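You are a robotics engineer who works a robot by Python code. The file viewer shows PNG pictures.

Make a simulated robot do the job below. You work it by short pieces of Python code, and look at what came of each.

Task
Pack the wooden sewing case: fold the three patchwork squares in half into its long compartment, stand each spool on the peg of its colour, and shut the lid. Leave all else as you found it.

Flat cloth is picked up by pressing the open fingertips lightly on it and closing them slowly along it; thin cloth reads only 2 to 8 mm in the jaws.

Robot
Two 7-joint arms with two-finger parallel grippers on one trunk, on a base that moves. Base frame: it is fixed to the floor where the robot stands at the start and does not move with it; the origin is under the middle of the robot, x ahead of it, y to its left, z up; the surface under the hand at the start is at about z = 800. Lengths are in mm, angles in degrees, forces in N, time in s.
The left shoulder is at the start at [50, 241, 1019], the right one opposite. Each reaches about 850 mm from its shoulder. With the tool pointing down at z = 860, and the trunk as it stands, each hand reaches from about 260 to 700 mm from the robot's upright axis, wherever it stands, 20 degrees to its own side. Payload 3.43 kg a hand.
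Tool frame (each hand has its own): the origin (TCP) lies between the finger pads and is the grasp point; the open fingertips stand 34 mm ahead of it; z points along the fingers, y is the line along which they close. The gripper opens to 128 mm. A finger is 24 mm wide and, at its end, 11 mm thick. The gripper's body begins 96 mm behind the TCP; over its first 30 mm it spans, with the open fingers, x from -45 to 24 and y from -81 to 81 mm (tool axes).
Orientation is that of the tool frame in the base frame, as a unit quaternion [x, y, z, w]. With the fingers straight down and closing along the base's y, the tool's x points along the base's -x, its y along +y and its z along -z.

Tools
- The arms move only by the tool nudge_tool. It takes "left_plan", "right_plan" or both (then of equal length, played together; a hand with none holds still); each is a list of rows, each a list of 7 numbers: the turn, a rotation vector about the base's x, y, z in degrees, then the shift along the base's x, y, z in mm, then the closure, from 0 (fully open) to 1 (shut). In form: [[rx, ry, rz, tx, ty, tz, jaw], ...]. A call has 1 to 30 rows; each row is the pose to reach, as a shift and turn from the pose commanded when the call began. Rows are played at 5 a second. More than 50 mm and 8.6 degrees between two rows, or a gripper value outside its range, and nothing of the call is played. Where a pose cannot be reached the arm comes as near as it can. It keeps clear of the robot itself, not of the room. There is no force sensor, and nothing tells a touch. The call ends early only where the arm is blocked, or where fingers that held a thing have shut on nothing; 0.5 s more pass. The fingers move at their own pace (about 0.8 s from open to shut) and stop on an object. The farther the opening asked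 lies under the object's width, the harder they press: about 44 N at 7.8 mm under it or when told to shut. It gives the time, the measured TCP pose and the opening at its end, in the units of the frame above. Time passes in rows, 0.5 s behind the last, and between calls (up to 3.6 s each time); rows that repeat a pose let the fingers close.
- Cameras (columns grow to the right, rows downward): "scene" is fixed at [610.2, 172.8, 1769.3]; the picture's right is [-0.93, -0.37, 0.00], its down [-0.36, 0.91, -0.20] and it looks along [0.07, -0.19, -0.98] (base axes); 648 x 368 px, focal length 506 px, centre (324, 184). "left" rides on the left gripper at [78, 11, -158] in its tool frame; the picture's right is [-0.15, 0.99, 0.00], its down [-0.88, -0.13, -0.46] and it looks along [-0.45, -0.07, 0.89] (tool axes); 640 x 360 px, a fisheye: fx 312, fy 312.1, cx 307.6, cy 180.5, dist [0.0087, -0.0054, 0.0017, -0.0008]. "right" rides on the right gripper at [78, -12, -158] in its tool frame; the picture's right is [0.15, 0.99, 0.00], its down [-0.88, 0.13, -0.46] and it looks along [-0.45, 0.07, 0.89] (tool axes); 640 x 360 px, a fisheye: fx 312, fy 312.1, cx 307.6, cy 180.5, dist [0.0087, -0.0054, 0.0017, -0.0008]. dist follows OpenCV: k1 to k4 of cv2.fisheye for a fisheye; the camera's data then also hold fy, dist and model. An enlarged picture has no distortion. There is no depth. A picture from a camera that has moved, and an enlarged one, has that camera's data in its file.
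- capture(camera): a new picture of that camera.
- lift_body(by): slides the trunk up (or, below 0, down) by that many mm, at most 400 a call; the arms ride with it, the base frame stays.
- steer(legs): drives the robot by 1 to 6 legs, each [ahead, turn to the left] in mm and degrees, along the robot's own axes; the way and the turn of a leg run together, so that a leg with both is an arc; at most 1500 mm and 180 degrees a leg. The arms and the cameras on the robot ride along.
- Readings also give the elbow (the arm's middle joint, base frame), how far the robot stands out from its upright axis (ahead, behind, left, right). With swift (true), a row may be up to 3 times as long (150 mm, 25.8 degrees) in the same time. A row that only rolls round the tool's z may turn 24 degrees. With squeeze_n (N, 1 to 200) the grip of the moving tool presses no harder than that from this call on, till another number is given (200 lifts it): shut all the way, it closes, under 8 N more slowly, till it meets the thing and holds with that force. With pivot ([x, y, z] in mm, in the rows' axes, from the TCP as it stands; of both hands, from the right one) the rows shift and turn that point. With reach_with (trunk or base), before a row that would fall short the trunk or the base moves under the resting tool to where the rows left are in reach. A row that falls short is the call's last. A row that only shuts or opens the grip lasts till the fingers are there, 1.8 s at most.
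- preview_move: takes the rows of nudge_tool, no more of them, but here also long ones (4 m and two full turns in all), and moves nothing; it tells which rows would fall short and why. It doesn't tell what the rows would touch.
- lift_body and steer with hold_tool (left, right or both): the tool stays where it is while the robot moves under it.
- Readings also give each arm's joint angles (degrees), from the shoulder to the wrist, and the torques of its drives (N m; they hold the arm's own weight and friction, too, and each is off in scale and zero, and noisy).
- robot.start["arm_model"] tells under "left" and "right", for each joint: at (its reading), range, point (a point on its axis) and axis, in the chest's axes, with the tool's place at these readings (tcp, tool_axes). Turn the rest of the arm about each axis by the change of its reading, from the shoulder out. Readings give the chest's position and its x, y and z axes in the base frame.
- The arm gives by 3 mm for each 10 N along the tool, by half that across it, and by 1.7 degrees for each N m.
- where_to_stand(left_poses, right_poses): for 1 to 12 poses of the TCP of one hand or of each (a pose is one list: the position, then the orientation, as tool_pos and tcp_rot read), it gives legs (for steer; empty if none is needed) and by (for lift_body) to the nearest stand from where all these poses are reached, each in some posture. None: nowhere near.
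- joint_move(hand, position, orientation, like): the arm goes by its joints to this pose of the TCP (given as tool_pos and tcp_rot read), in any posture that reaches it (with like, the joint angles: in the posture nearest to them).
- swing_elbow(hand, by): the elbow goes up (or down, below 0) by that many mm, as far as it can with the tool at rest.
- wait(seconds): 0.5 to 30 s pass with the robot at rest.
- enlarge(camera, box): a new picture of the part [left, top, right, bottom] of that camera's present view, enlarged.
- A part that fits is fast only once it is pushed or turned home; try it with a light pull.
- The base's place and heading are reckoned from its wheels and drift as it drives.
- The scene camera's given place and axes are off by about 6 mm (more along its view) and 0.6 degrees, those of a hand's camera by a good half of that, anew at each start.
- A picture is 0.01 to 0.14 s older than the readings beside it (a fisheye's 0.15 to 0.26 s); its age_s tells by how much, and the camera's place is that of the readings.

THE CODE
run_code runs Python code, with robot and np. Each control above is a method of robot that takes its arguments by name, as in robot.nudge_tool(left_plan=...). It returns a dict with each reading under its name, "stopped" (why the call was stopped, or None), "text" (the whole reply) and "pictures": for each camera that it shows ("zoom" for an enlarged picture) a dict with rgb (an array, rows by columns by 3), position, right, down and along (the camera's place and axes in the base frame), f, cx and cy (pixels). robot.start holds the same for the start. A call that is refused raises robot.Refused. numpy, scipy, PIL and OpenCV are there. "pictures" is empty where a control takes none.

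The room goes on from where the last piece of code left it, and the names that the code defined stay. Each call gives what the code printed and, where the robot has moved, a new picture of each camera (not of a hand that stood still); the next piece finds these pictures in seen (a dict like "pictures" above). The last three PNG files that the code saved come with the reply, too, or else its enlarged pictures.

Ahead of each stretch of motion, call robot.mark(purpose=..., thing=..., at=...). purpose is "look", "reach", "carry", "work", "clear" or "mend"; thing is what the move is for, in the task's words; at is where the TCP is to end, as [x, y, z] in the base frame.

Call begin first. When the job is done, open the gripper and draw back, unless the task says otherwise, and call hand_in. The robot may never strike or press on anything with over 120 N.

Request:
begin()

```text
The code runs in /workdir/runs/start0.
t: 0.0
left_tool_pos: [398.2, 189.3, 1091.1]
left_tcp_rot: [0.0, 1.0, -0.001, 0.0]
left_gripper_width: 128.1
left_joint angles: [154.5, 30.6, -124.6, 87.6, -38.6, 99.5, -135.9]
left_joint torques: [9.4, -2.33, 4.73, -4.48, -0.02, 0.02, -0.01]
left_elbow: [179.0, 385.0, 1262.0]
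right_tool_pos: [430.8, -90.9, 1106.8]
right_tcp_rot: [0.0, 1.0, 0.0, 0.0]
right_gripper_width: 128.1
right_joint angles: [149.8, 11.9, -124.1, 70.2, -31.6, 99.2, -135.5]
right_joint torques: [11.62, 1.45, 2.72, -5.67, 0.0, 0.03, -0.07]
right_elbow: [214.0, -289.0, 1278.0]
trunk travel left (down, up): [-190.0, 211.0]
robot x, y, heading: [1.0, 2.9, -0.0]
stands out: [480.0, 280.0, 460.0, 360.0]
chest position: [-0.0, 0.0, 1018.6]
chest axes: [[1.0, 0.0, 0.0], [0.0, 1.0, 0.0], [0.0, 0.0, 1.0]]
at 0 s; pictures: scene, right, left
```

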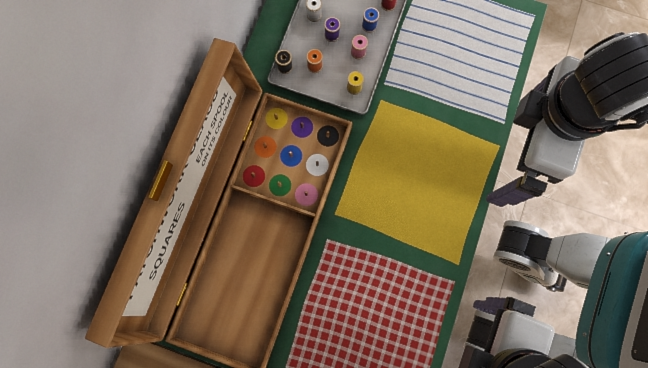

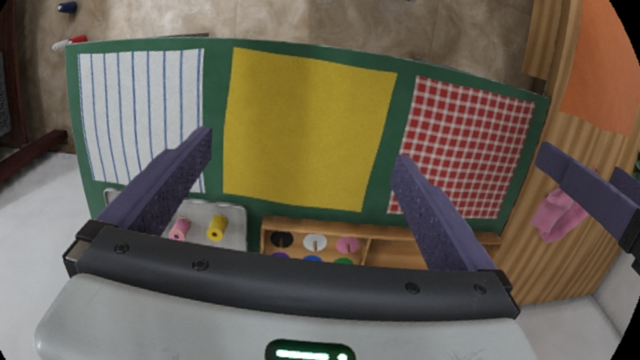

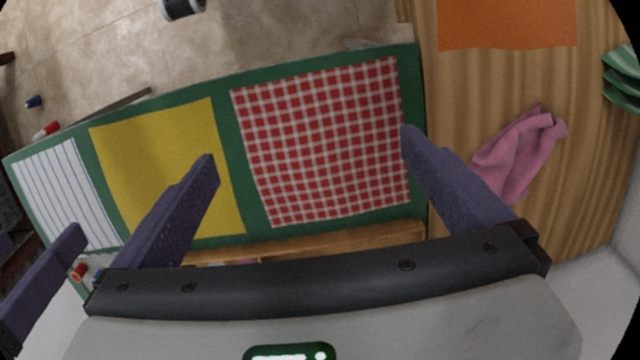

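```python
import numpy as np, cv2
from PIL import Image
for k,v in robot.start.items():
    if k not in('pictures',): print(k, v)
for c,p in robot.start['pictures'].items():
    print(c,{k:(v if k!='rgb' else v.shape) for k,v in p.items()})
r=robot.enlarge(camera='scene',box=[240,0,420,125])
print({k:(v if k!='rgb' else v.shape) for k,v in r['pictures']['zoom'].items()})
z1=r['pictures']['zoom']
r=robot.enlarge(camera='scene',box=[200,80,380,230]);z2=r['pictures']['zoom']
r=robot.enlarge(camera='scene',box=[60,20,380,368]);z3=r['pictures']['zoom']
```

```text
stopped None
text t: 0.0
left_tool_pos: [398.2, 189.3, 1091.1]
left_tcp_rot: [0.0, 1.0, -0.001, 0.0]
left_gripper_width: 128.1
left_joint angles: [154.5, 30.6, -124.6, 87.6, -38.6, 99.5, -135.9]
left_joint torques: [9.4, -2.33, 4.73, -4.48, -0.02, 0.02, -0.01]
left_elbow: [179.0, 385.0, 1262.0]
right_tool_pos: [430.8, -90.9, 1106.8]
right_tcp_rot: [0.0, 1.0, 0.0, 0.0]
right_gripper_width: 128.1
right_joint angles: [149.8, 11.9, -124.1, 70.2, -31.6, 99.2, -135.5]
right_joint torques: [11.62, 1.45, 2.72, -5.67, 0.0, 0.03, -0.07]
right_elbow: [214.0, -289.0, 1278.0]
trunk travel left (down, up): [-190.0, 211.0]
robot x, y, heading: [1.0, 2.9, -0.0]
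stands out: [480.0, 280.0, 460.0, 360.0]
chest position: [-0.0, 0.0, 1018.6]
chest axes: [[1.0, 0.0, 0.0], [0.0, 1.0, 0.0], [0.0, 0.0, 1.0]]
t 0.0
left_tool_pos [398.2, 189.3, 1091.1]
left_tcp_rot [0.0, 1.0, -0.001, 0.0]
left_gripper_width 128.1
left_joint angles [154.5, 30.6, -124.6, 87.6, -38.6, 99.5, -135.9]
left_joint torques [9.4, -2.33, 4.73, -4.48, -0.02, 0.02, -0.01]
left_elbow [179.0, 385.0, 1262.0]
right_tool_pos [430.8, -90.9, 1106.8]
right_tcp_rot [0.0, 1.0, 0.0, 0.0]
right_gripper_width 128.1
right_joint angles [149.8, 11.9, -124.1, 70.2, -31.6, 99.2, -135.5]
right_joint torques [11.62, 1.45, 2.72, -5.67, 0.0, 0.03, -0.07]
right_elbow [214.0, -289.0, 1278.0]
trunk travel left (down, up) [-190.0, 211.0]
robot x, y, heading [1.0, 2.9, -0.0]
stands out [480.0, 280.0, 460.0, 360.0]
chest position [-0.0, 0.0, 1018.6]
chest axes [[1.0, 0.0, 0.0], [0.0, 1.0, 0.0], [0.0, 0.0, 1.0]]
arm_model {'left': {'at': [154.48, 30.6, -124.62, 87.63, -38.6, 99.45, -135.85], 'range': [[-66.0, 170.0], [-23.0, 147.0], [-147.0, 147.0], [2.0, 144.0], [-164.0, 164.0], [-115.0, 115.0], [-172.0, 172.0]], 'point': [[50.0, 176.7, 0.0], [50.0, 241.1, 0.0], [84.5, 288.5, 72.2], [178.8, 384.8, 243.5], [253.6, 329.6, 274.7], [398.0, 189.6, 308.5], [398.1, 189.5, 253.5]], 'axis': [[0.0, -1.0, 0.0], [-0.9025, 0.0, 0.4308], [-0.3708, -0.5091, -0.7768], [0.618, 0.489, -0.6155], [-0.708, 0.6866, -0.1653], [0.6962, 0.7178, -0.0003], [-0.0006, 0.0009, 1.0]], 'slides': [False, False, False, False, False, False, False], 'tcp': [398.2, 189.3, 72.5], 'tool_axes': [[-1.0, -0.0004, -0.0006], [-0.0004, 1.0, -0.0009], [0.0006, -0.0009, -1.0]]}, 'right': {'at': [149.77, 11.93, -124.14, 70.18, -31.57, 99.2, -135.55], 'range': [[-66.0, 170.0], [-23.0, 147.0], [-147.0, 147.0], [2.0, 144.0], [-164.0, 164.0], [-115.0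, 115.0], [-172.0, 172.0]], 'point': [[50.0, -176.8, 0.0], [50.0, -241.2, 0.0], [95.8, -260.4, 78.6], [214.1, -289.0, 259.4], [287.1, -232.0, 291.5], [430.8, -90.9, 324.1], [430.8, -90.9, 269.1]], 'axis': [[0.0, -1.0, 0.0], [0.864, 0.0, -0.5035], [0.4926, -0.2067, 0.8453], [-0.6567, 0.5491, 0.5169], [0.7043, 0.6917, 0.1599], [-0.7007, 0.7134, 0.0002], [-0.0001, 0.0001, -1.0]], 'slides': [False, False, False, False, False, False, False], 'tcp': [430.8, -90.9, 88.1], 'tool_axes': [[-1.0, -0.0005, 0.0001], [-0.0005, 1.0, 0.0001], [-0.0001, 0.0001, -1.0]]}}
scene {'position': array([ 610.2,  172.8, 1769.3]), 'right': array([-0.93  , -0.3676,  0.    ]), 'down': array([-0.36  ,  0.9108, -0.2021]), 'along': array([ 0.0743, -0.1879, -0.9794]), 'f': 505.5, 'cx': 324.0, 'cy': 184.0, 'age_s': 0.059, 'rgb': (368, 648, 3)}
right {'position': array([ 353.2, -103. , 1265.7]), 'right': array([-1.473e-01,  9.890e-01, -9.000e-04]), 'down': array([0.8796, 0.1314, 0.4571]), 'along': array([ 0.4523,  0.0666, -0.8894]), 'f': 312.0, 'cx': 307.6, 'cy': 180.5, 'fy': 312.1, 'dist': array([ 0.0087, -0.0054,  0.0017, -0.0008]), 'model': 'fisheye', 'age_s': 0.246, 'rgb': (360, 640, 3)}
left {'position': array([ 320.6,  200.4, 1250.4]), 'right': array([ 0.1455,  0.9894, -0.0014]), 'down': array([ 0.8796, -0.1288,  0.4579]), 'along': array([ 0.4529, -0.0679, -0.889 ]), 'f': 312.0, 'cx': 307.6, 'cy': 180.5, 'fy': 312.1, 'dist': array([ 0.0087, -0.0054,  0.0017, -0.0008]), 'model': 'fisheye', 'age_s': 0.212, 'rgb': (360, 640, 3)}
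{'position': array([ 610.2,  172.8, 1769.3]), 'right': array([-0.93  , -0.3676,  0.    ]), 'down': array([-0.36  ,  0.9108, -0.2021]), 'along': array([ 0.0743, -0.1879, -0.9794]), 'f': 1488.3, 'cx': 306.3, 'cy': 541.7, 'age_s': 0.059, 'rgb': (368, 648, 3)}
at 0 s; pictures: 002_zoom.png, 003_zoom.png, 004_zoom.png
```

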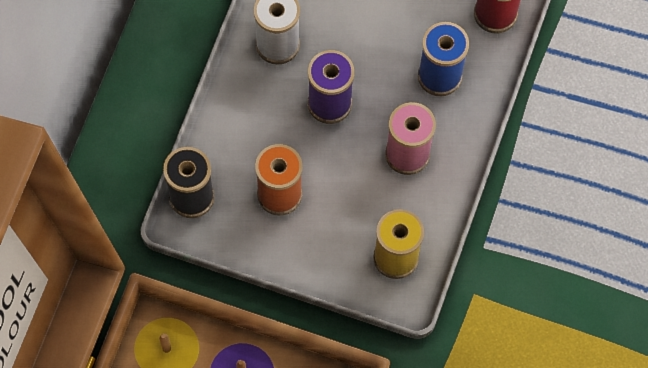

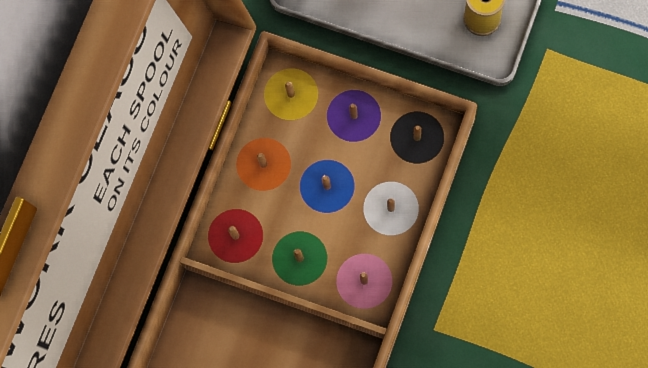

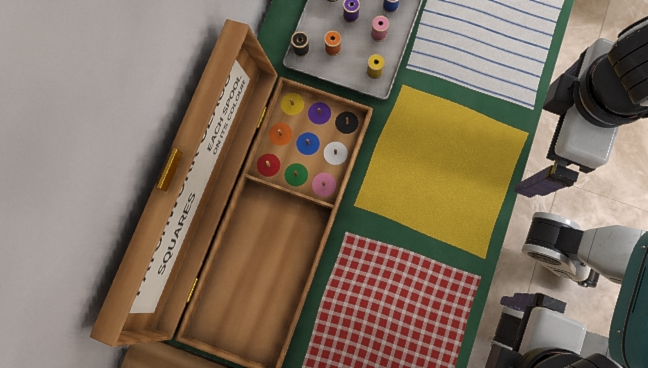

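```python
from scipy.spatial.transform import Rotation as Rot
def ray(p,u,v):
    if p.get('model')=='fisheye':
        K=np.array([[p['f'],0,p['cx']],[0,p['fy'],p['cy']],[0,0,1.]])
        x,y=cv2.fisheye.undistortPoints(np.array([[[u,v]]],float),K,np.array(p['dist']))[0,0]
    else:
        x=(u-p['cx'])/p['f'];y=(v-p['cy'])/p['f']
    d=np.array(p['along'])+x*np.array(p['right'])+y*np.array(p['down'])
    return d/np.linalg.norm(d)
def hit(p,u,v,z):
    d=ray(p,u,v);o=np.array(p['position']);return o+d*(z-o[2])/d[2]
def proj(p,P):
    P=np.atleast_2d(np.array(P,float))-np.array(p['position'])
    X=P@np.array(p['right']);Y=P@np.array(p['down']);Z=P@np.array(p['along'])
    if p.get('model')=='fisheye':
        r=np.hypot(X,Y);th=np.arctan2(r,Z);k=p['dist']
        td=th*(1+k[0]*th**2+k[1]*th**4+k[2]*th**6+k[3]*th**8)
        s=td/np.maximum(r,1e-9)
        return np.stack([p['cx']+p['f']*X*s,p['cy']+p['fy']*Y*s],-1)
    return np.stack([p['cx']+p['f']*X/Z,p['cy']+p['f']*Y/Z],-1)
def tri(obs):
    A=np.zeros((3,3));b=np.zeros(3)
    for p,u,v in obs:
        d=ray(p,u,v);M=np.eye(3)-np.outer(d,d);A+=M;b+=M@np.array(p['position'])
    X=np.linalg.solve(A,b)
    res=[np.linalg.norm(np.cross(X-np.array(p['position']),ray(p,u,v))) for p,u,v in obs]
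    return X,np.round(res,1)
def ortho(p,z,xr,yr,s=1.0,grid=50):
    # picture: up = +x, left = +y
    xs=np.arange(xr[1],xr[0],-1/s);ys=np.arange(yr[1],yr[0],-1/s)
    Y,X=np.meshgrid(ys,xs)
    uv=proj(p,np.stack([X.ravel(),Y.ravel(),np.full(X.size,z)],-1)).astype(np.float32)
    im=cv2.remap(np.ascontiguousarray(p['rgb']),uv[:,0].reshape(X.shape),uv[:,1].reshape(X.shape),cv2.INTER_CUBIC)
    if grid:
        for x in range(int(np.ceil(xr[0]/grid))*grid,int(xr[1]),grid):
            r=int(round((xr[1]-x)*s));ov=im.copy();cv2.line(ov,(0,r),(im.shape[1],r),(0,255,255),1);im=cv2.addWeighted(ov,.35,im,.65,0);cv2.putText(im,str(x),(2,r-2),0,0.4,(0,255,255),1)
        for y in range(int(np.ceil(yr[0]/grid))*grid,int(yr[1]),grid):
            c=int(round((yr[1]-y)*s));ov=im.copy();cv2.line(ov,(c,0),(c,im.shape[0]),(0,255,255),1);im=cv2.addWeighted(ov,.35,im,.65,0);cv2.putText(im,str(y),(c+2,12),0,0.4,(0,255,255),1)
    return im
def save(im,n): Image.fromarray(np.ascontiguousarray(im)).save(n)
S0=robot.start['pictures']
save(ortho(S0['scene'],800,(250,1000),(-550,450),1.1),'o_scene.png')
save(ortho(S0['right'],800,(250,1000),(-550,450),1.1),'o_right.png')
save(ortho(S0['left'],800,(150,900),(-350,650),1.1),'o_left.png')
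```

```text
at 0 s; pictures: o_scene.png, o_right.png, o_left.png
```

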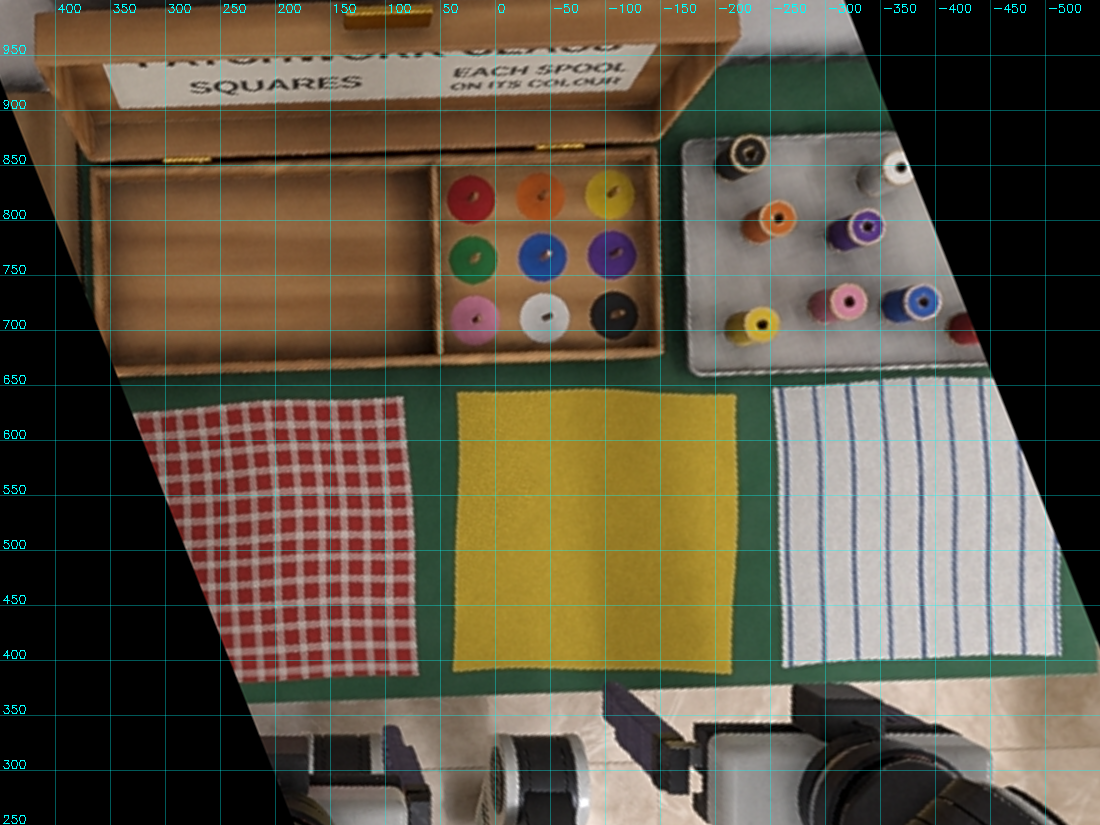

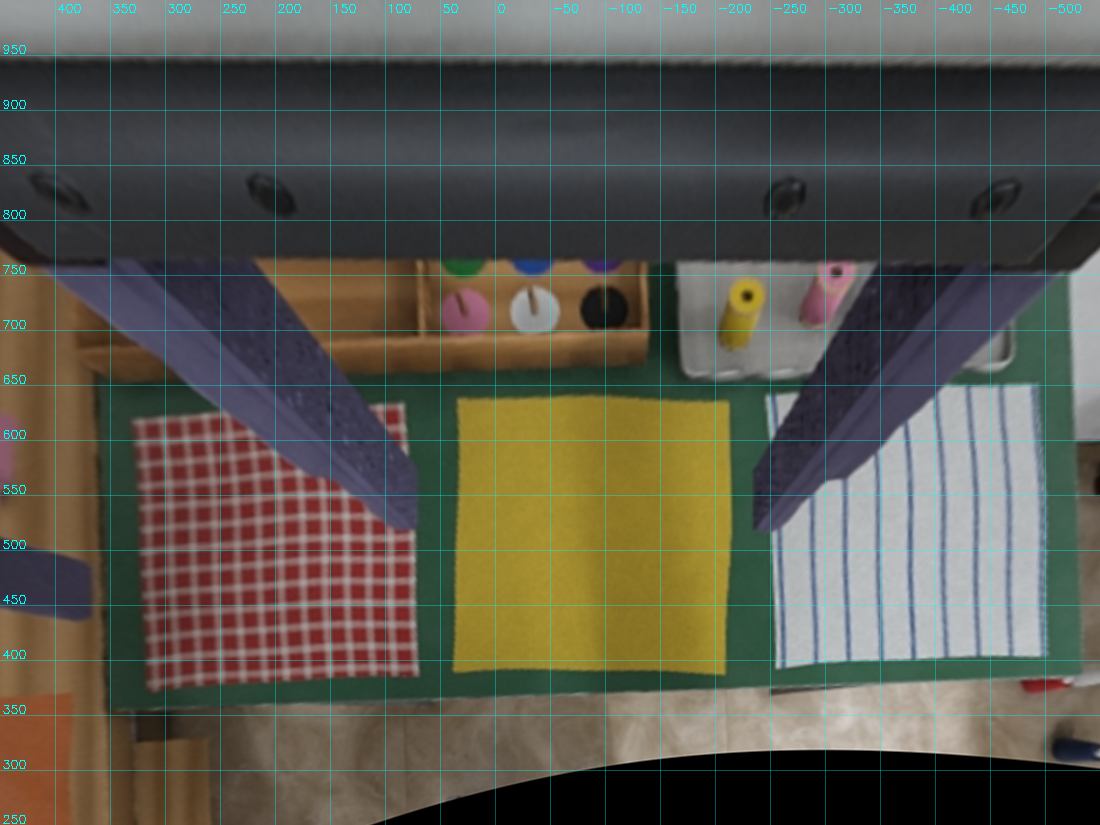

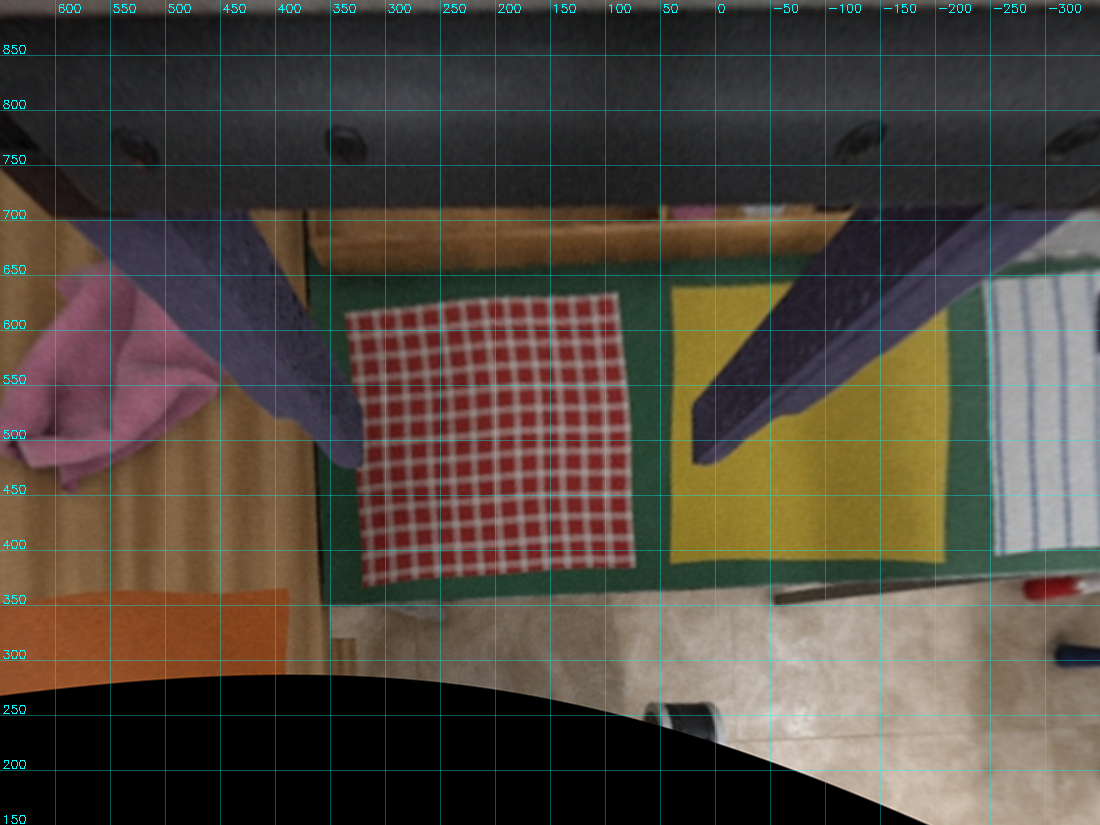

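```python
def zoom(cam,box):
    return robot.enlarge(camera=cam,box=[int(b) for b in box])['pictures']['zoom']
def up(p,k=2): return cv2.resize(np.ascontiguousarray(p['rgb']),None,fx=k,fy=k,interpolation=cv2.INTER_CUBIC)
zA=zoom('scene',[70,240,300,368]); zB=zoom('scene',[150,25,360,145]); zC=zoom('right',[160,180,420,280])
save(up(zA),'a.png');save(up(zB),'b.png');save(up(zC),'c.png')
```

```text
at 0 s; pictures: a.png, b.png, c.png
```

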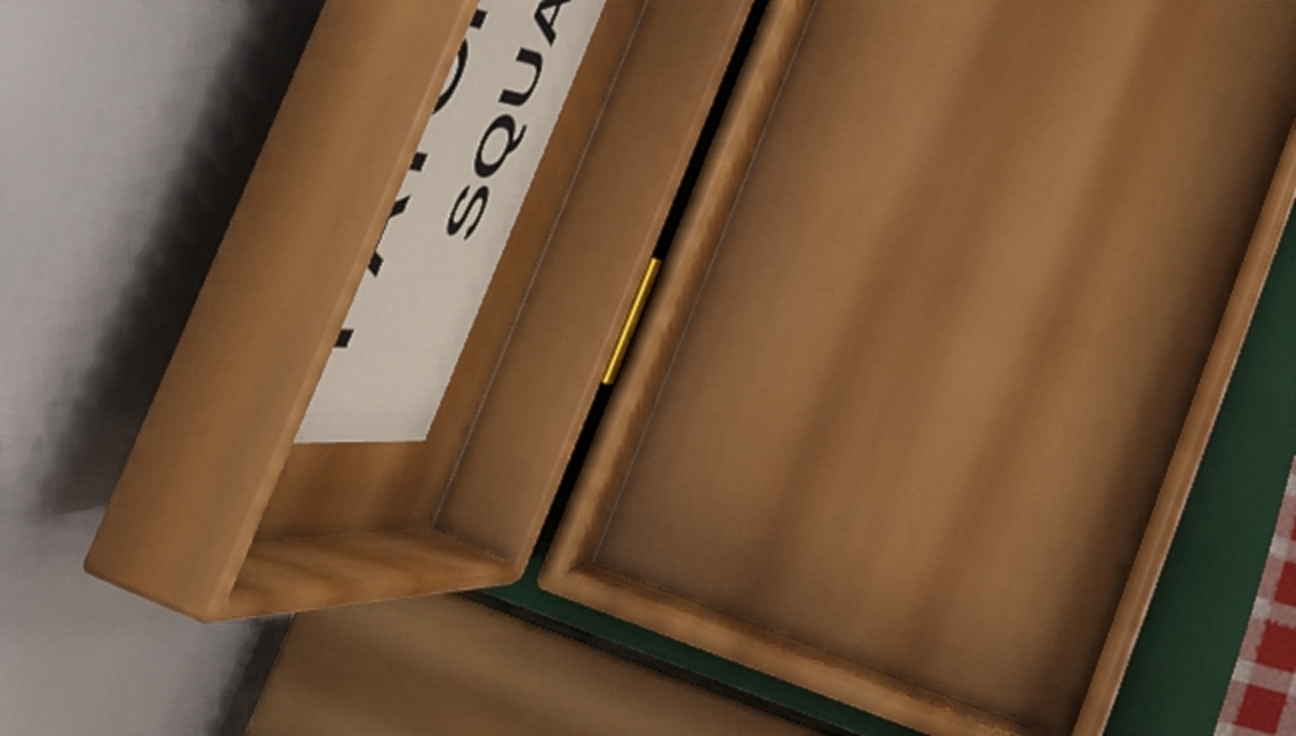

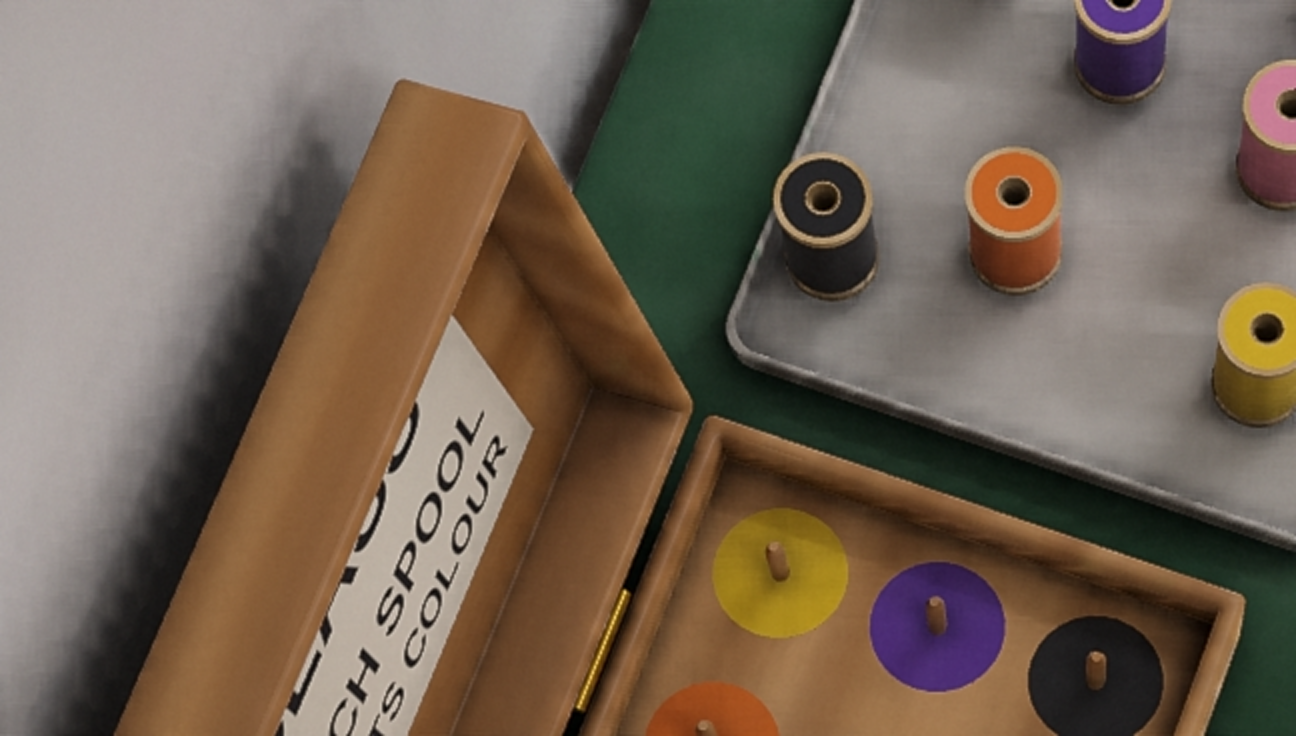

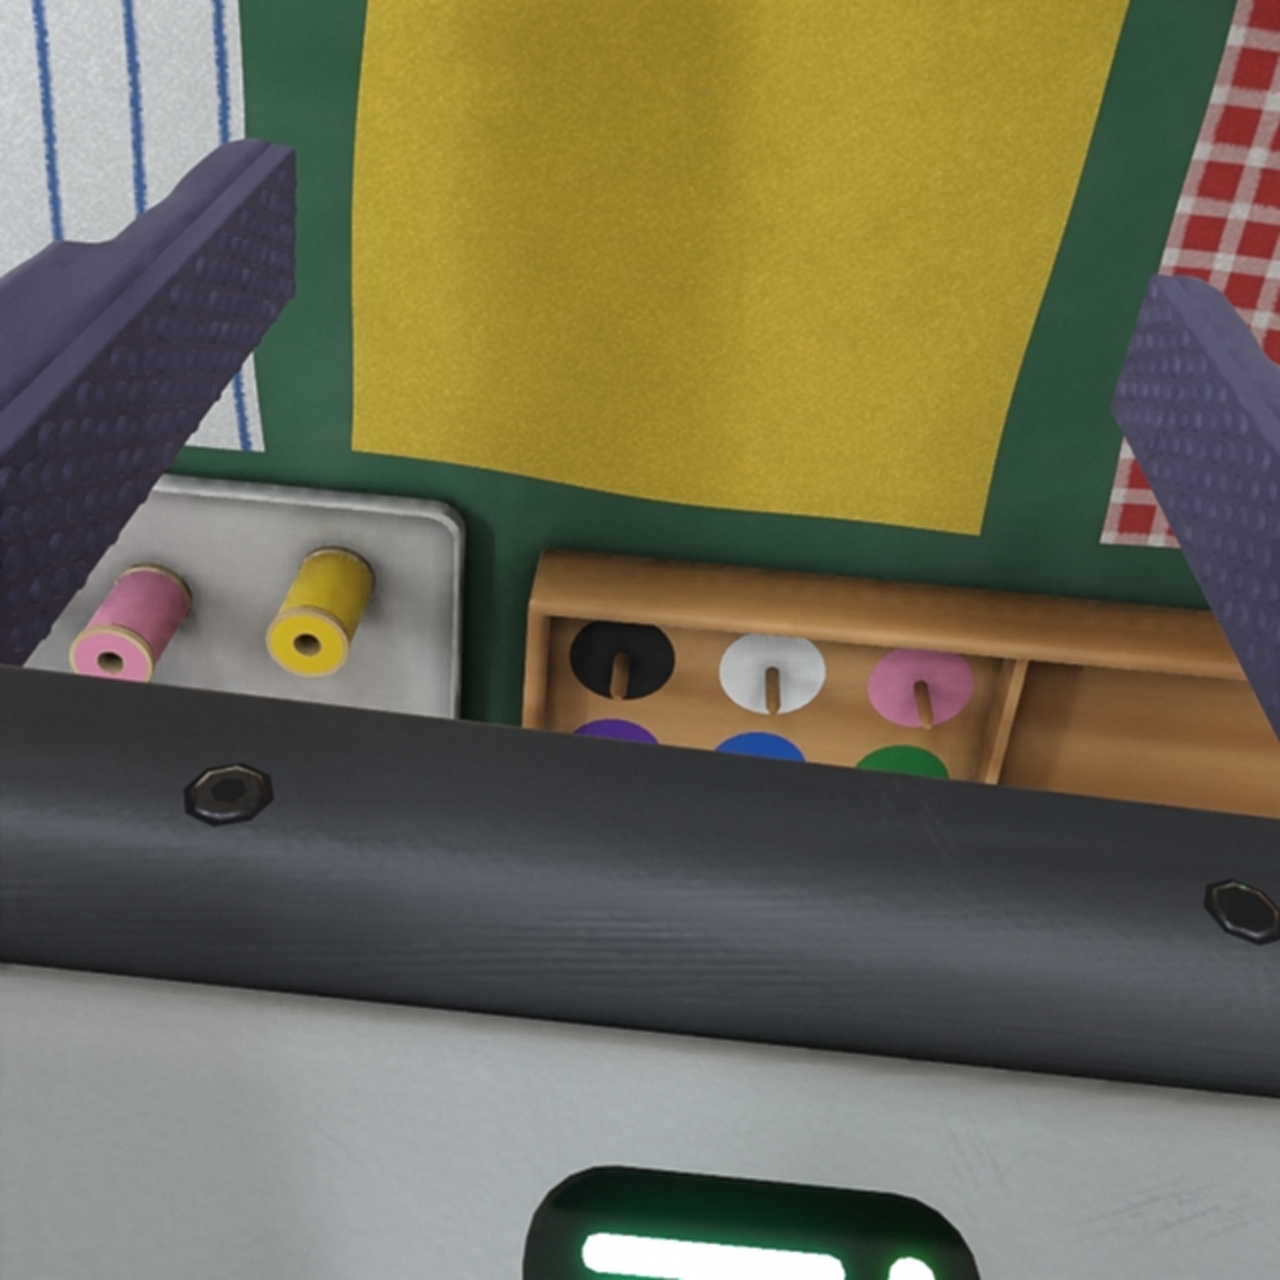

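```python
def zoom_at(cam,P,half=30,base=None):
    p=base if base is not None else robot.capture(camera=cam)['pictures'][cam]
    u,v=proj(p,P)[0];H,W=p['rgb'].shape[:2]
    hw=half*(648/368 if cam=='scene' else 1)
    l=int(np.clip(u-hw,0,W-2*hw));t=int(np.clip(v-half,0,H-2*half))
    return zoom(cam,[l,t,l+int(2*hw),t+int(2*half)])
corn={'rNR':(387,71),'rFR':(637,86),'rNL':(370,318),'rFL':(617,333),'yNL':(390,39),'yFL':(641,36),'yNR':(389,-211),'yFR':(638,-215),'sNL':(394,-258),'sFL':(645,-250),'sNR':(404,-508),'sFR':(652,-497)}
vis={'scene':['rNR','rFR','yNL','yFL','yNR','yFR','sNL','sFL','sNR'],'right':list(corn),'left':['rNR','rFR','rNL','rFL','yNL','yFL','yNR','sNL','sFL']}
ZS={}
for cam in vis:
    tiles=[]
    for k in vis[cam]:
        P=[*corn[k],800]
        z=zoom_at(cam,P,half=31 if cam=='scene' else 30,base=S0[cam]);ZS[cam,k]=z
        u,v=proj(z,P)[0];u=int(u);v=int(v)
        im=cv2.copyMakeBorder(np.ascontiguousarray(z['rgb']),100,100,100,100,cv2.BORDER_CONSTANT)[v+25:v+175,u+25:u+175]
        z['off']=(u-75,v-75)
        im=cv2.resize(im,None,fx=2,fy=2,interpolation=cv2.INTER_CUBIC);cv2.putText(im,k,(3,14),0,.5,(0,255,255),1);tiles.append(im)
    while len(tiles)%4: tiles.append(np.zeros_like(tiles[0]))
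    save(np.vstack([np.hstack(tiles[i:i+4]) for i in range(0,len(tiles),4)]),cam+'_m.png')
print({k:(v if k!='rgb' else v.shape) for k,v in ZS['left','rNR'].items()})
```

```text
{'position': array([ 320.6,  200.4, 1250.4]), 'right': array([ 0.1455,  0.9894, -0.0014]), 'down': array([ 0.8796, -0.1288,  0.4579]), 'along': array([ 0.4529, -0.0679, -0.889 ]), 'f': 2387.5, 'cx': 982.8, 'cy': 1054.8, 'age_s': 0.212, 'rgb': (640, 640, 3), 'off': (267, 266)}
at 0 s; pictures: scene_m.png, right_m.png, left_m.png
```

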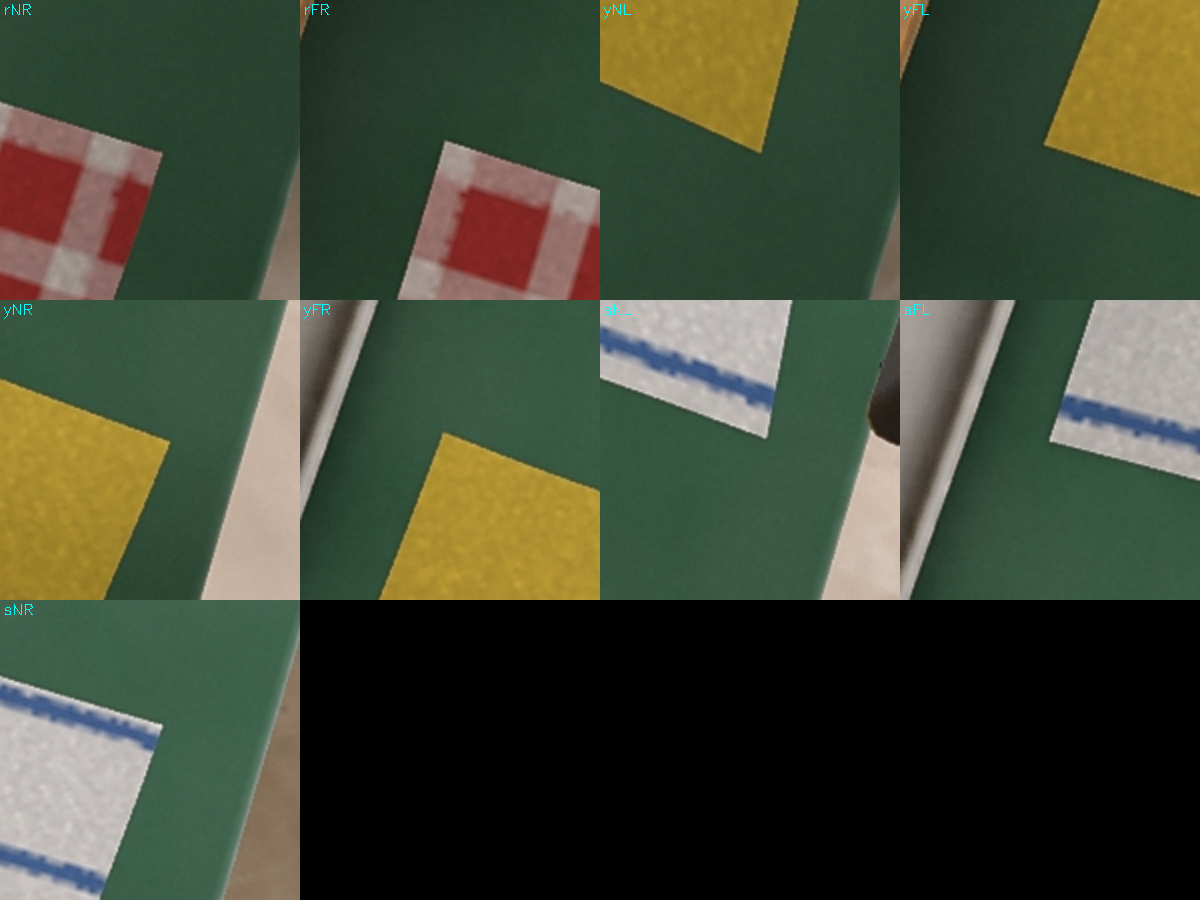

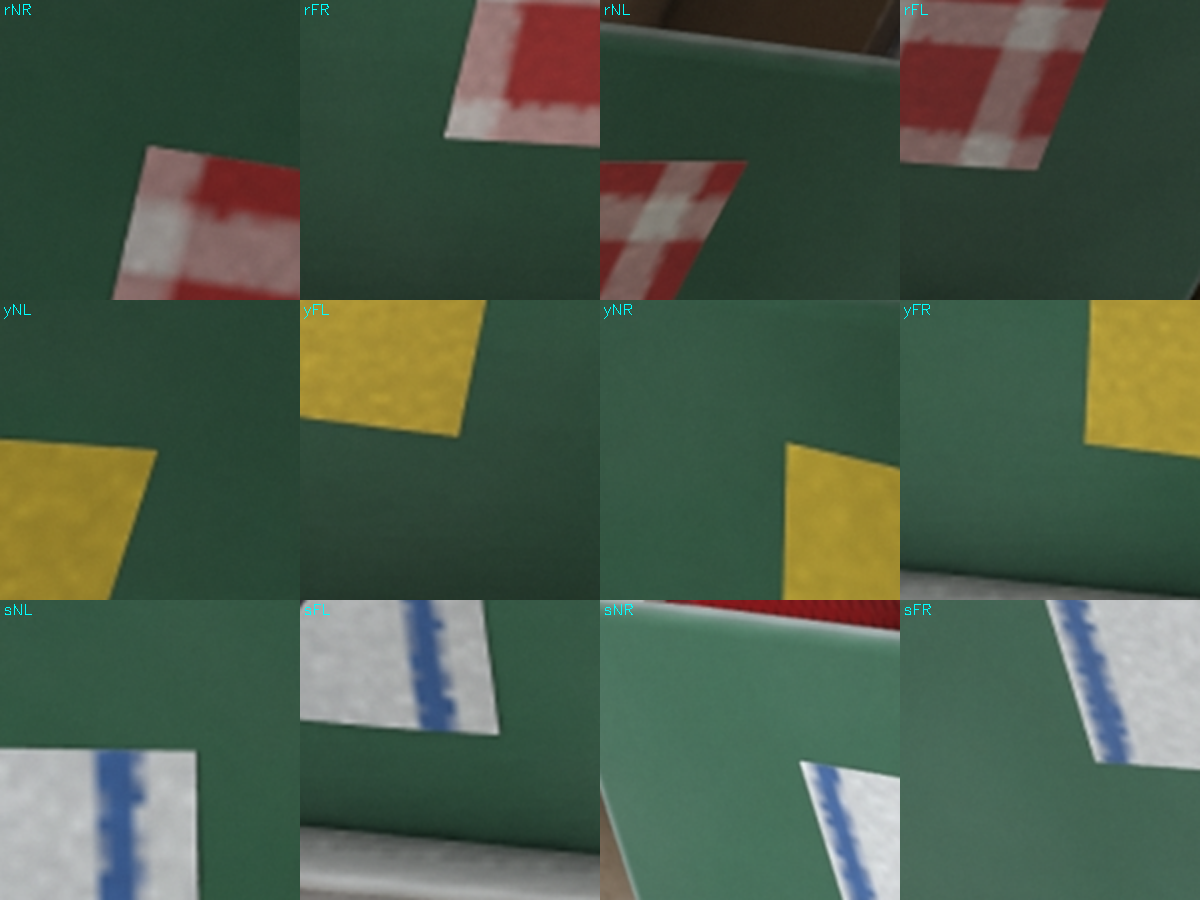

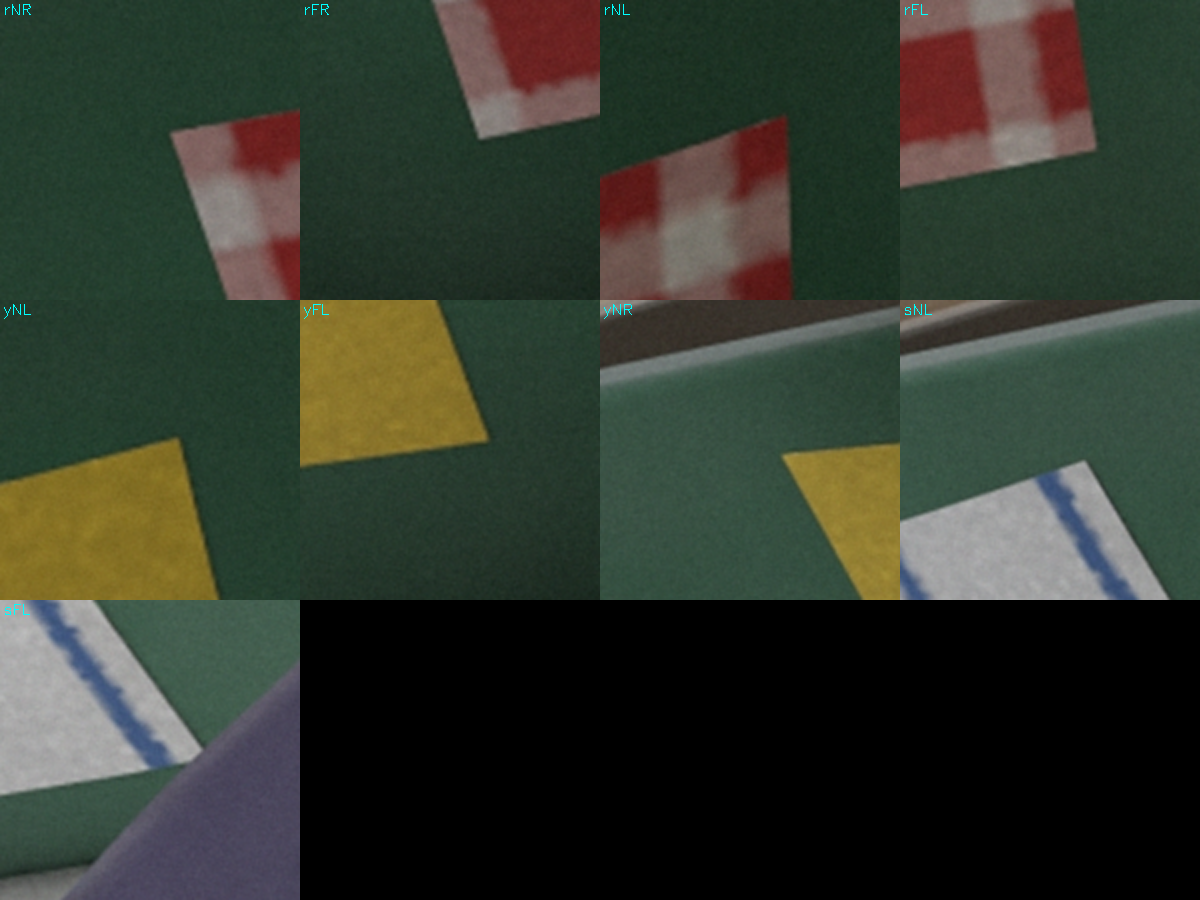

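```python
pix={'scene':[(163,153),(445,141),(761,153),(1044,145),(170,442),(443,432),(767,438),(1049,441),(163,725)],
'right':[(148,146),(444,137),(748,161),(1038,170),(158,451),(459,437),(787,442),(1085,443),(196,751),(499,735),(800,761),(1096,762)],
'left':[(170,132),(479,140),(787,116),(1097,149),(179,437),(489,441),(782,454),(1086,460),None]}
OBS=[] # (cam, picture, key, u, v)
for cam in vis:
    for i,k in enumerate(vis[cam]):
        if pix[cam][i] is None: continue
        z=ZS[cam,k];u=(pix[cam][i][0]-300*(i%4))/2+z['off'][0];v=(pix[cam][i][1]-300*(i//4))/2+z['off'][1]
        OBS.append((cam,z,k,u,v))
from scipy.optimize import least_squares
def corr(p,c):
    # c: rotvec (deg, camera axes), shift (mm, camera axes)
    R=np.stack([p['right'],p['down'],p['along']],1);U,_,Vt=np.linalg.svd(R);R=U@Vt
    R2=R@Rot.from_rotvec(np.radians(c[:3])).as_matrix()
    q=dict(p);q['right'],q['down'],q['along']=R2.T;q['position']=np.array(p['position'])+R@np.array(c[3:6]);return q
keys=list(corn)
def res(x):
    C={'scene':x[0:6],'left':x[6:12],'right':x[12:18]};zt=x[18];P={k:np.r_[x[19+2*i:21+2*i],zt] for i,k in enumerate(keys)}
    r=[]
    for cam,p,k,u,v in OBS: r+=list((proj(corr(p,C[cam]),P[k])[0]-[u,v])/1.0)
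    r+=list(x[0:3]/.4)+list(x[3:6]/[4,4,8])+list(x[6:9]/.25)+list(x[9:12]/2.2)+list(x[12:15]/.25)+list(x[15:18]/2.2)
    return np.array(r)
x0=np.r_[np.zeros(18),800,np.array([corn[k] for k in keys]).ravel()]
s=least_squares(res,x0);np.set_printoptions(precision=2,suppress=True,linewidth=160)
print(s.x[:19]);print(np.sqrt(np.diag(np.linalg.inv(s.jac.T@s.jac)))[:19]);print(s.fun)
CAL={'scene':s.x[:6],'left':s.x[6:12],'right':s.x[12:18]}
for i,k in enumerate(keys):print(k,s.x[19+2*i:21+2*i])
def toolT(r,h): return np.array(r[h+'_tool_pos']),Rot.from_quat(r[h+'_tcp_rot'])
ims=[];FT={}
for h in('left','right'):
    p0,R0=toolT(robot.start,h)
    for sg in(-1,1):
        P=p0+R0.apply([0,sg*64,34]);z=zoom_at(h,P,half=35,base=S0[h]);FT[h,sg]=z
        im=np.ascontiguousarray(z['rgb']).copy()
        for xx in(-12,0,12):
            u,v=proj(z,p0+R0.apply([xx,sg*64,34]))[0];cv2.circle(im,(int(u),int(v)),3,(0,255,255),1)
        ims.append(im)
save(np.vstack([np.hstack(ims[:2]),np.hstack(ims[2:])]),'a.png')
```

```text
[ -0.18   0.07  -0.28  -2.14   1.53   8.47   0.24  -0.08   0.32   0.43   0.39   1.05   0.02   0.03  -0.3   -0.64  -0.64  -1.99 792.66]
[0.15 0.15 0.16 2.94 2.63 4.27 0.12 0.11 0.14 1.82 1.7  1.57 0.09 0.1  0.14 1.93 1.66 1.57 4.14]
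[ 0.13 -0.23  0.12 -0.27 -0.12 -0.02 -0.25  0.06  0.24 -0.11  0.01  0.54 -0.13  0.14 -0.27  0.15  0.23 -0.19  0.27 -0.16  0.19  0.54  0.03 -0.04 -0.21 -0.23
  0.09 -0.41 -0.24 -0.17  0.13  0.37 -0.33  0.15 -0.08  0.02 -0.12 -0.15  0.18  0.08 -0.    0.   -0.03  0.28 -0.1  -0.45 -0.01  0.04  0.2   0.09  0.02  0.37
  0.14 -0.13 -0.21 -0.33 -0.02 -0.09 -0.45  0.17 -0.69 -0.53  0.38  1.06  0.94 -0.31  1.26  0.2   0.18  0.48  0.1   0.1  -1.19 -0.29 -0.29 -0.9 ]
rNR [384.88  72.2 ]
rFR [638.02  87.65]
rNL [368.13 323.79]
rFL [621.12 339.4 ]
yNL [388.41  40.65]
yFL [642.01  38.47]
yNR [ 387.57 -211.45]
yFR [ 641.11 -213.78]
sNL [ 393.6  -258.55]
sFL [ 647.   -247.68]
sNR [ 405.96 -510.4 ]
sFR [ 659.37 -499.54]
at 0 s; pictures: a.png
```

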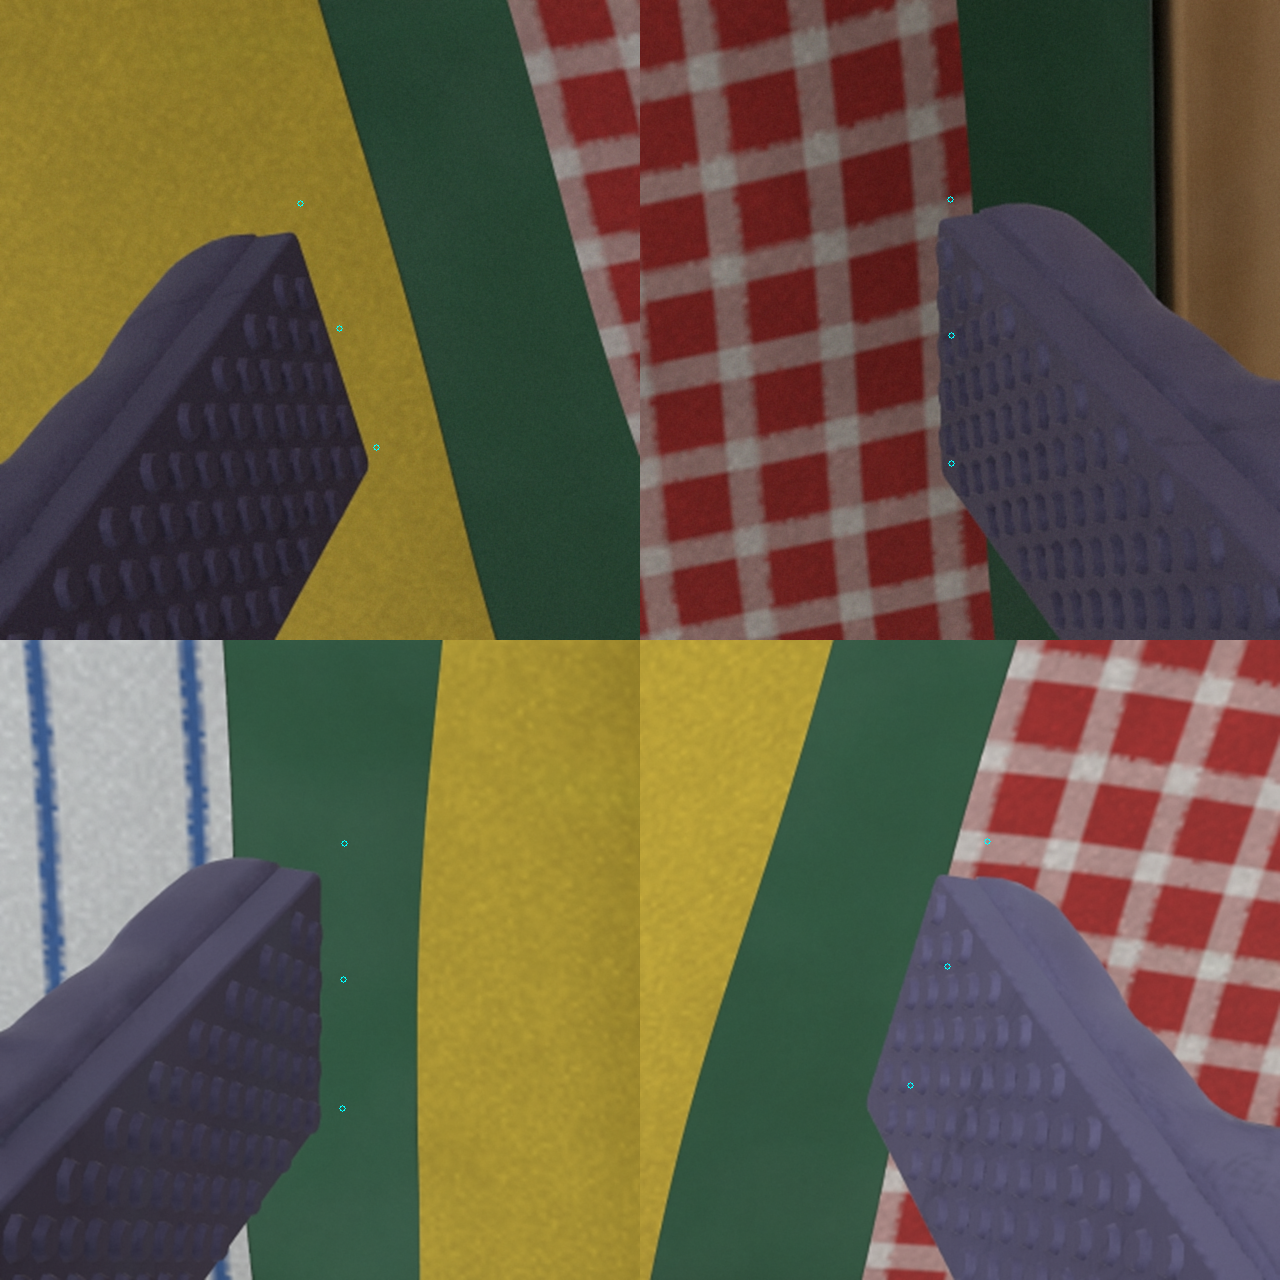

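```python
FO=[('left',-1,1,296,233),('left',-1,-1,369,466),('left',1,1,298,220),('left',1,-1,302,474),('right',-1,1,321,237),('right',-1,-1,319,489),('right',1,1,298,235),('right',1,-1,227,464)]
def resF(x,w,dz,dy):
    r=[]
    for h,sg,sx,u,v in FO:
        p0,R0=toolT(robot.start,h);C=x[6:12] if h=='left' else x[12:18]
        r+=list((proj(corr(FT[h,sg],C),p0+R0.apply([sx*w,sg*(64.05+dy),34+dz]))[0]-[u,v])/2.5)
    return r+[dz/.7,dy/.4]
def res2(x): return np.r_[res(x[:-3]),resF(x,*x[-3:])]
s=least_squares(res2,np.r_[s.x[:43],11.5,0,0])
print(s.x[:19],s.x[-3:]);print(np.sqrt(np.diag(np.linalg.inv(s.jac.T@s.jac)))[:19]);print(s.fun[-36:])
CAL={'scene':s.x[:6],'left':s.x[6:12],'right':s.x[12:18]}
CO={k:s.x[19+2*i:21+2*i] for i,k in enumerate(keys)};print(CO)
sA=corr(zA,CAL['scene']);sB=corr(zB,CAL['scene']);rC=corr(zC,CAL['right'])
print('box near right top',tri([(sB,1245/2,597/2),(rC,529/2,601/2)]))
print('box near right bottom',hit(rC,540/2,549/2,s.x[18]))
print('black peg top',tri([(sB,1096/2,657/2),(rC,619/2,695/2)]))
print('black disc',tri([(sB,1096/2,680/2),(rC,622/2,659/2)]))
print('yellow spool top',tri([(sB,1267/2,328/2),(rC,308/2,643/2)]))
```

```text
[ -0.27   0.17  -0.19  -0.02   3.05  12.51   0.22  -0.11   0.4    1.06  -0.9   -0.05   0.03  -0.    -0.2    3.15  -1.94  -2.9  797.24] [11.54  0.02 -0.18]
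[0.13 0.14 0.07 2.4  2.33 1.72 0.09 0.07 0.05 0.29 0.46 1.07 0.08 0.06 0.06 0.27 0.43 1.07 1.17]
[-0.66  0.43 -0.47 -0.    0.76  1.56  0.89 -0.45  1.6   0.48 -0.41 -0.02  0.13 -0.01 -0.82  1.43 -0.88 -1.32 -0.23 -0.03  0.39  0.15 -0.04 -0.13 -0.14 -0.12
 -0.04 -0.01  0.02 -0.85  0.24  0.22  0.03  0.67  0.03 -0.44]
{'rNR': array([382.67,  74.18]), 'rFR': array([633.54,  89.07]), 'rNL': array([366.46, 323.51]), 'rFL': array([617.21, 338.59]), 'yNL': array([386.11,  42.91]), 'yFL': array([637.41,  40.33]), 'yNR': array([ 384.87, -206.87]), 'yFR': array([ 636.04, -209.56]), 'sNL': array([ 390.76, -253.53]), 'sFL': array([ 641.81, -243.14]), 'sNR': array([ 402.57, -502.98]), 'sFR': array([ 653.59, -492.62])}
box near right top (array([ 670.05, -132.57,  833.54]), array([0.2, 0.2]))
box near right bottom [ 670.76 -133.16  797.24]
black peg top (array([704.95, -94.54, 840.  ]), array([0.7, 0.7]))
black disc (array([704.71, -94.6 , 817.66]), array([0.1, 0.1]))
yellow spool top (array([ 694.51, -213.22,  844.18]), array([0.4, 0.4]))
at 0 s; pictures: none, as the robot has not moved
```

```python
ZT=797.2
NR=hit(sB,1245/2,597/2,833.5);FR=hit(sB,711/2,415/2,833.5);FL=hit(sA,538/2,586/2,833.5)
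print(NR,FR,FL)
ey=(FL-FR);L=np.linalg.norm(ey);ey/=L;ex=np.array([ey[1],-ey[0],0]);print(L,np.degrees(np.arctan2(ex[1],ex[0])),(FR-NR)@ex,(FR-NR)@ey)
def hitplane(p,u,v,P0,n):
    d=ray(p,u,v);o=np.array(p['position']);return o+d*((P0-o)@n)/(d@n)
def bx(P): return np.array([(P-NR)@ex,(P-NR)@ey,P[2]])
for nm,(u,v) in dict(h=(692,405),rim=(524,112),back=(400,80)).items(): print('R',nm,bx(hitplane(sB,u/2,v/2,FR,ey)))
for nm,(u,v) in dict(h=(520,582),rim=(207,622),back=(85,568)).items(): print('L',nm,bx(hitplane(sA,u/2,v/2,FL,ey)))
for z in(800,805,810,815,820): print(z,bx(hit(sA,597/2,565/2,z)),bx(hit(sA,800/2,30/2,z)))
print('inner top',bx(hit(sA,568/2,570/2,833.5)),bx(hit(sA,1072/2,735/2,833.5)),bx(hit(sA,1100/2,735/2,833.5)))
zD=zoom('scene',[200,160,340,240]);zE=zoom('scene',[110,140,215,200]);
sc=corr(S0['scene'],CAL['scene'])
save(up(zD),'a.png');save(up(zE),'b.png')
print(robot.where_to_stand(right_poses=[[820,-95,880,0,1,0,0],[850,-350,860,0,1,0,0]]))
```

```text
[ 669.99 -132.41  833.5 ] [ 847.78 -125.92  833.5 ] [829.55 363.19 833.5 ]
489.4571445729435 2.1349970259917255 177.90671457094206 -0.14018549310455883
R h [183.9   -0.14 836.8 ]
R rim [ 207.86   -0.14 1016.53]
R back [ 243.62   -0.14 1010.55]
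L h [182.66 489.32 837.4 ]
L rim [ 207.89  489.32 1013.98]
L back [ 244.58  489.32 1007.31]
800 [170.78 483.56 800.  ] [173.87 302.15 800.  ]
805 [169.63 482.64 805.  ] [172.71 302.18 805.  ]
810 [168.48 481.72 810.  ] [171.55 302.21 810.  ]
815 [167.34 480.8  815.  ] [170.38 302.24 815.  ]
820 [166.19 479.88 820.  ] [169.22 302.27 820.  ]
inner top [171.  481.8 833.5] [  5.86 474.91 833.5 ] [ -2.26 472.03 833.5 ]
{'stopped': None, 'text': 'legs: [[0.0, -45.0], [212.1, 0.0], [0.0, 105.0]]\nby: 0.0', 'legs': [[0.0, -45.0], [212.1, 0.0], [0.0, 105.0]], 'by': 0.0, 'pictures': {}}
at 0 s; pictures: scene, a.png, b.png
```

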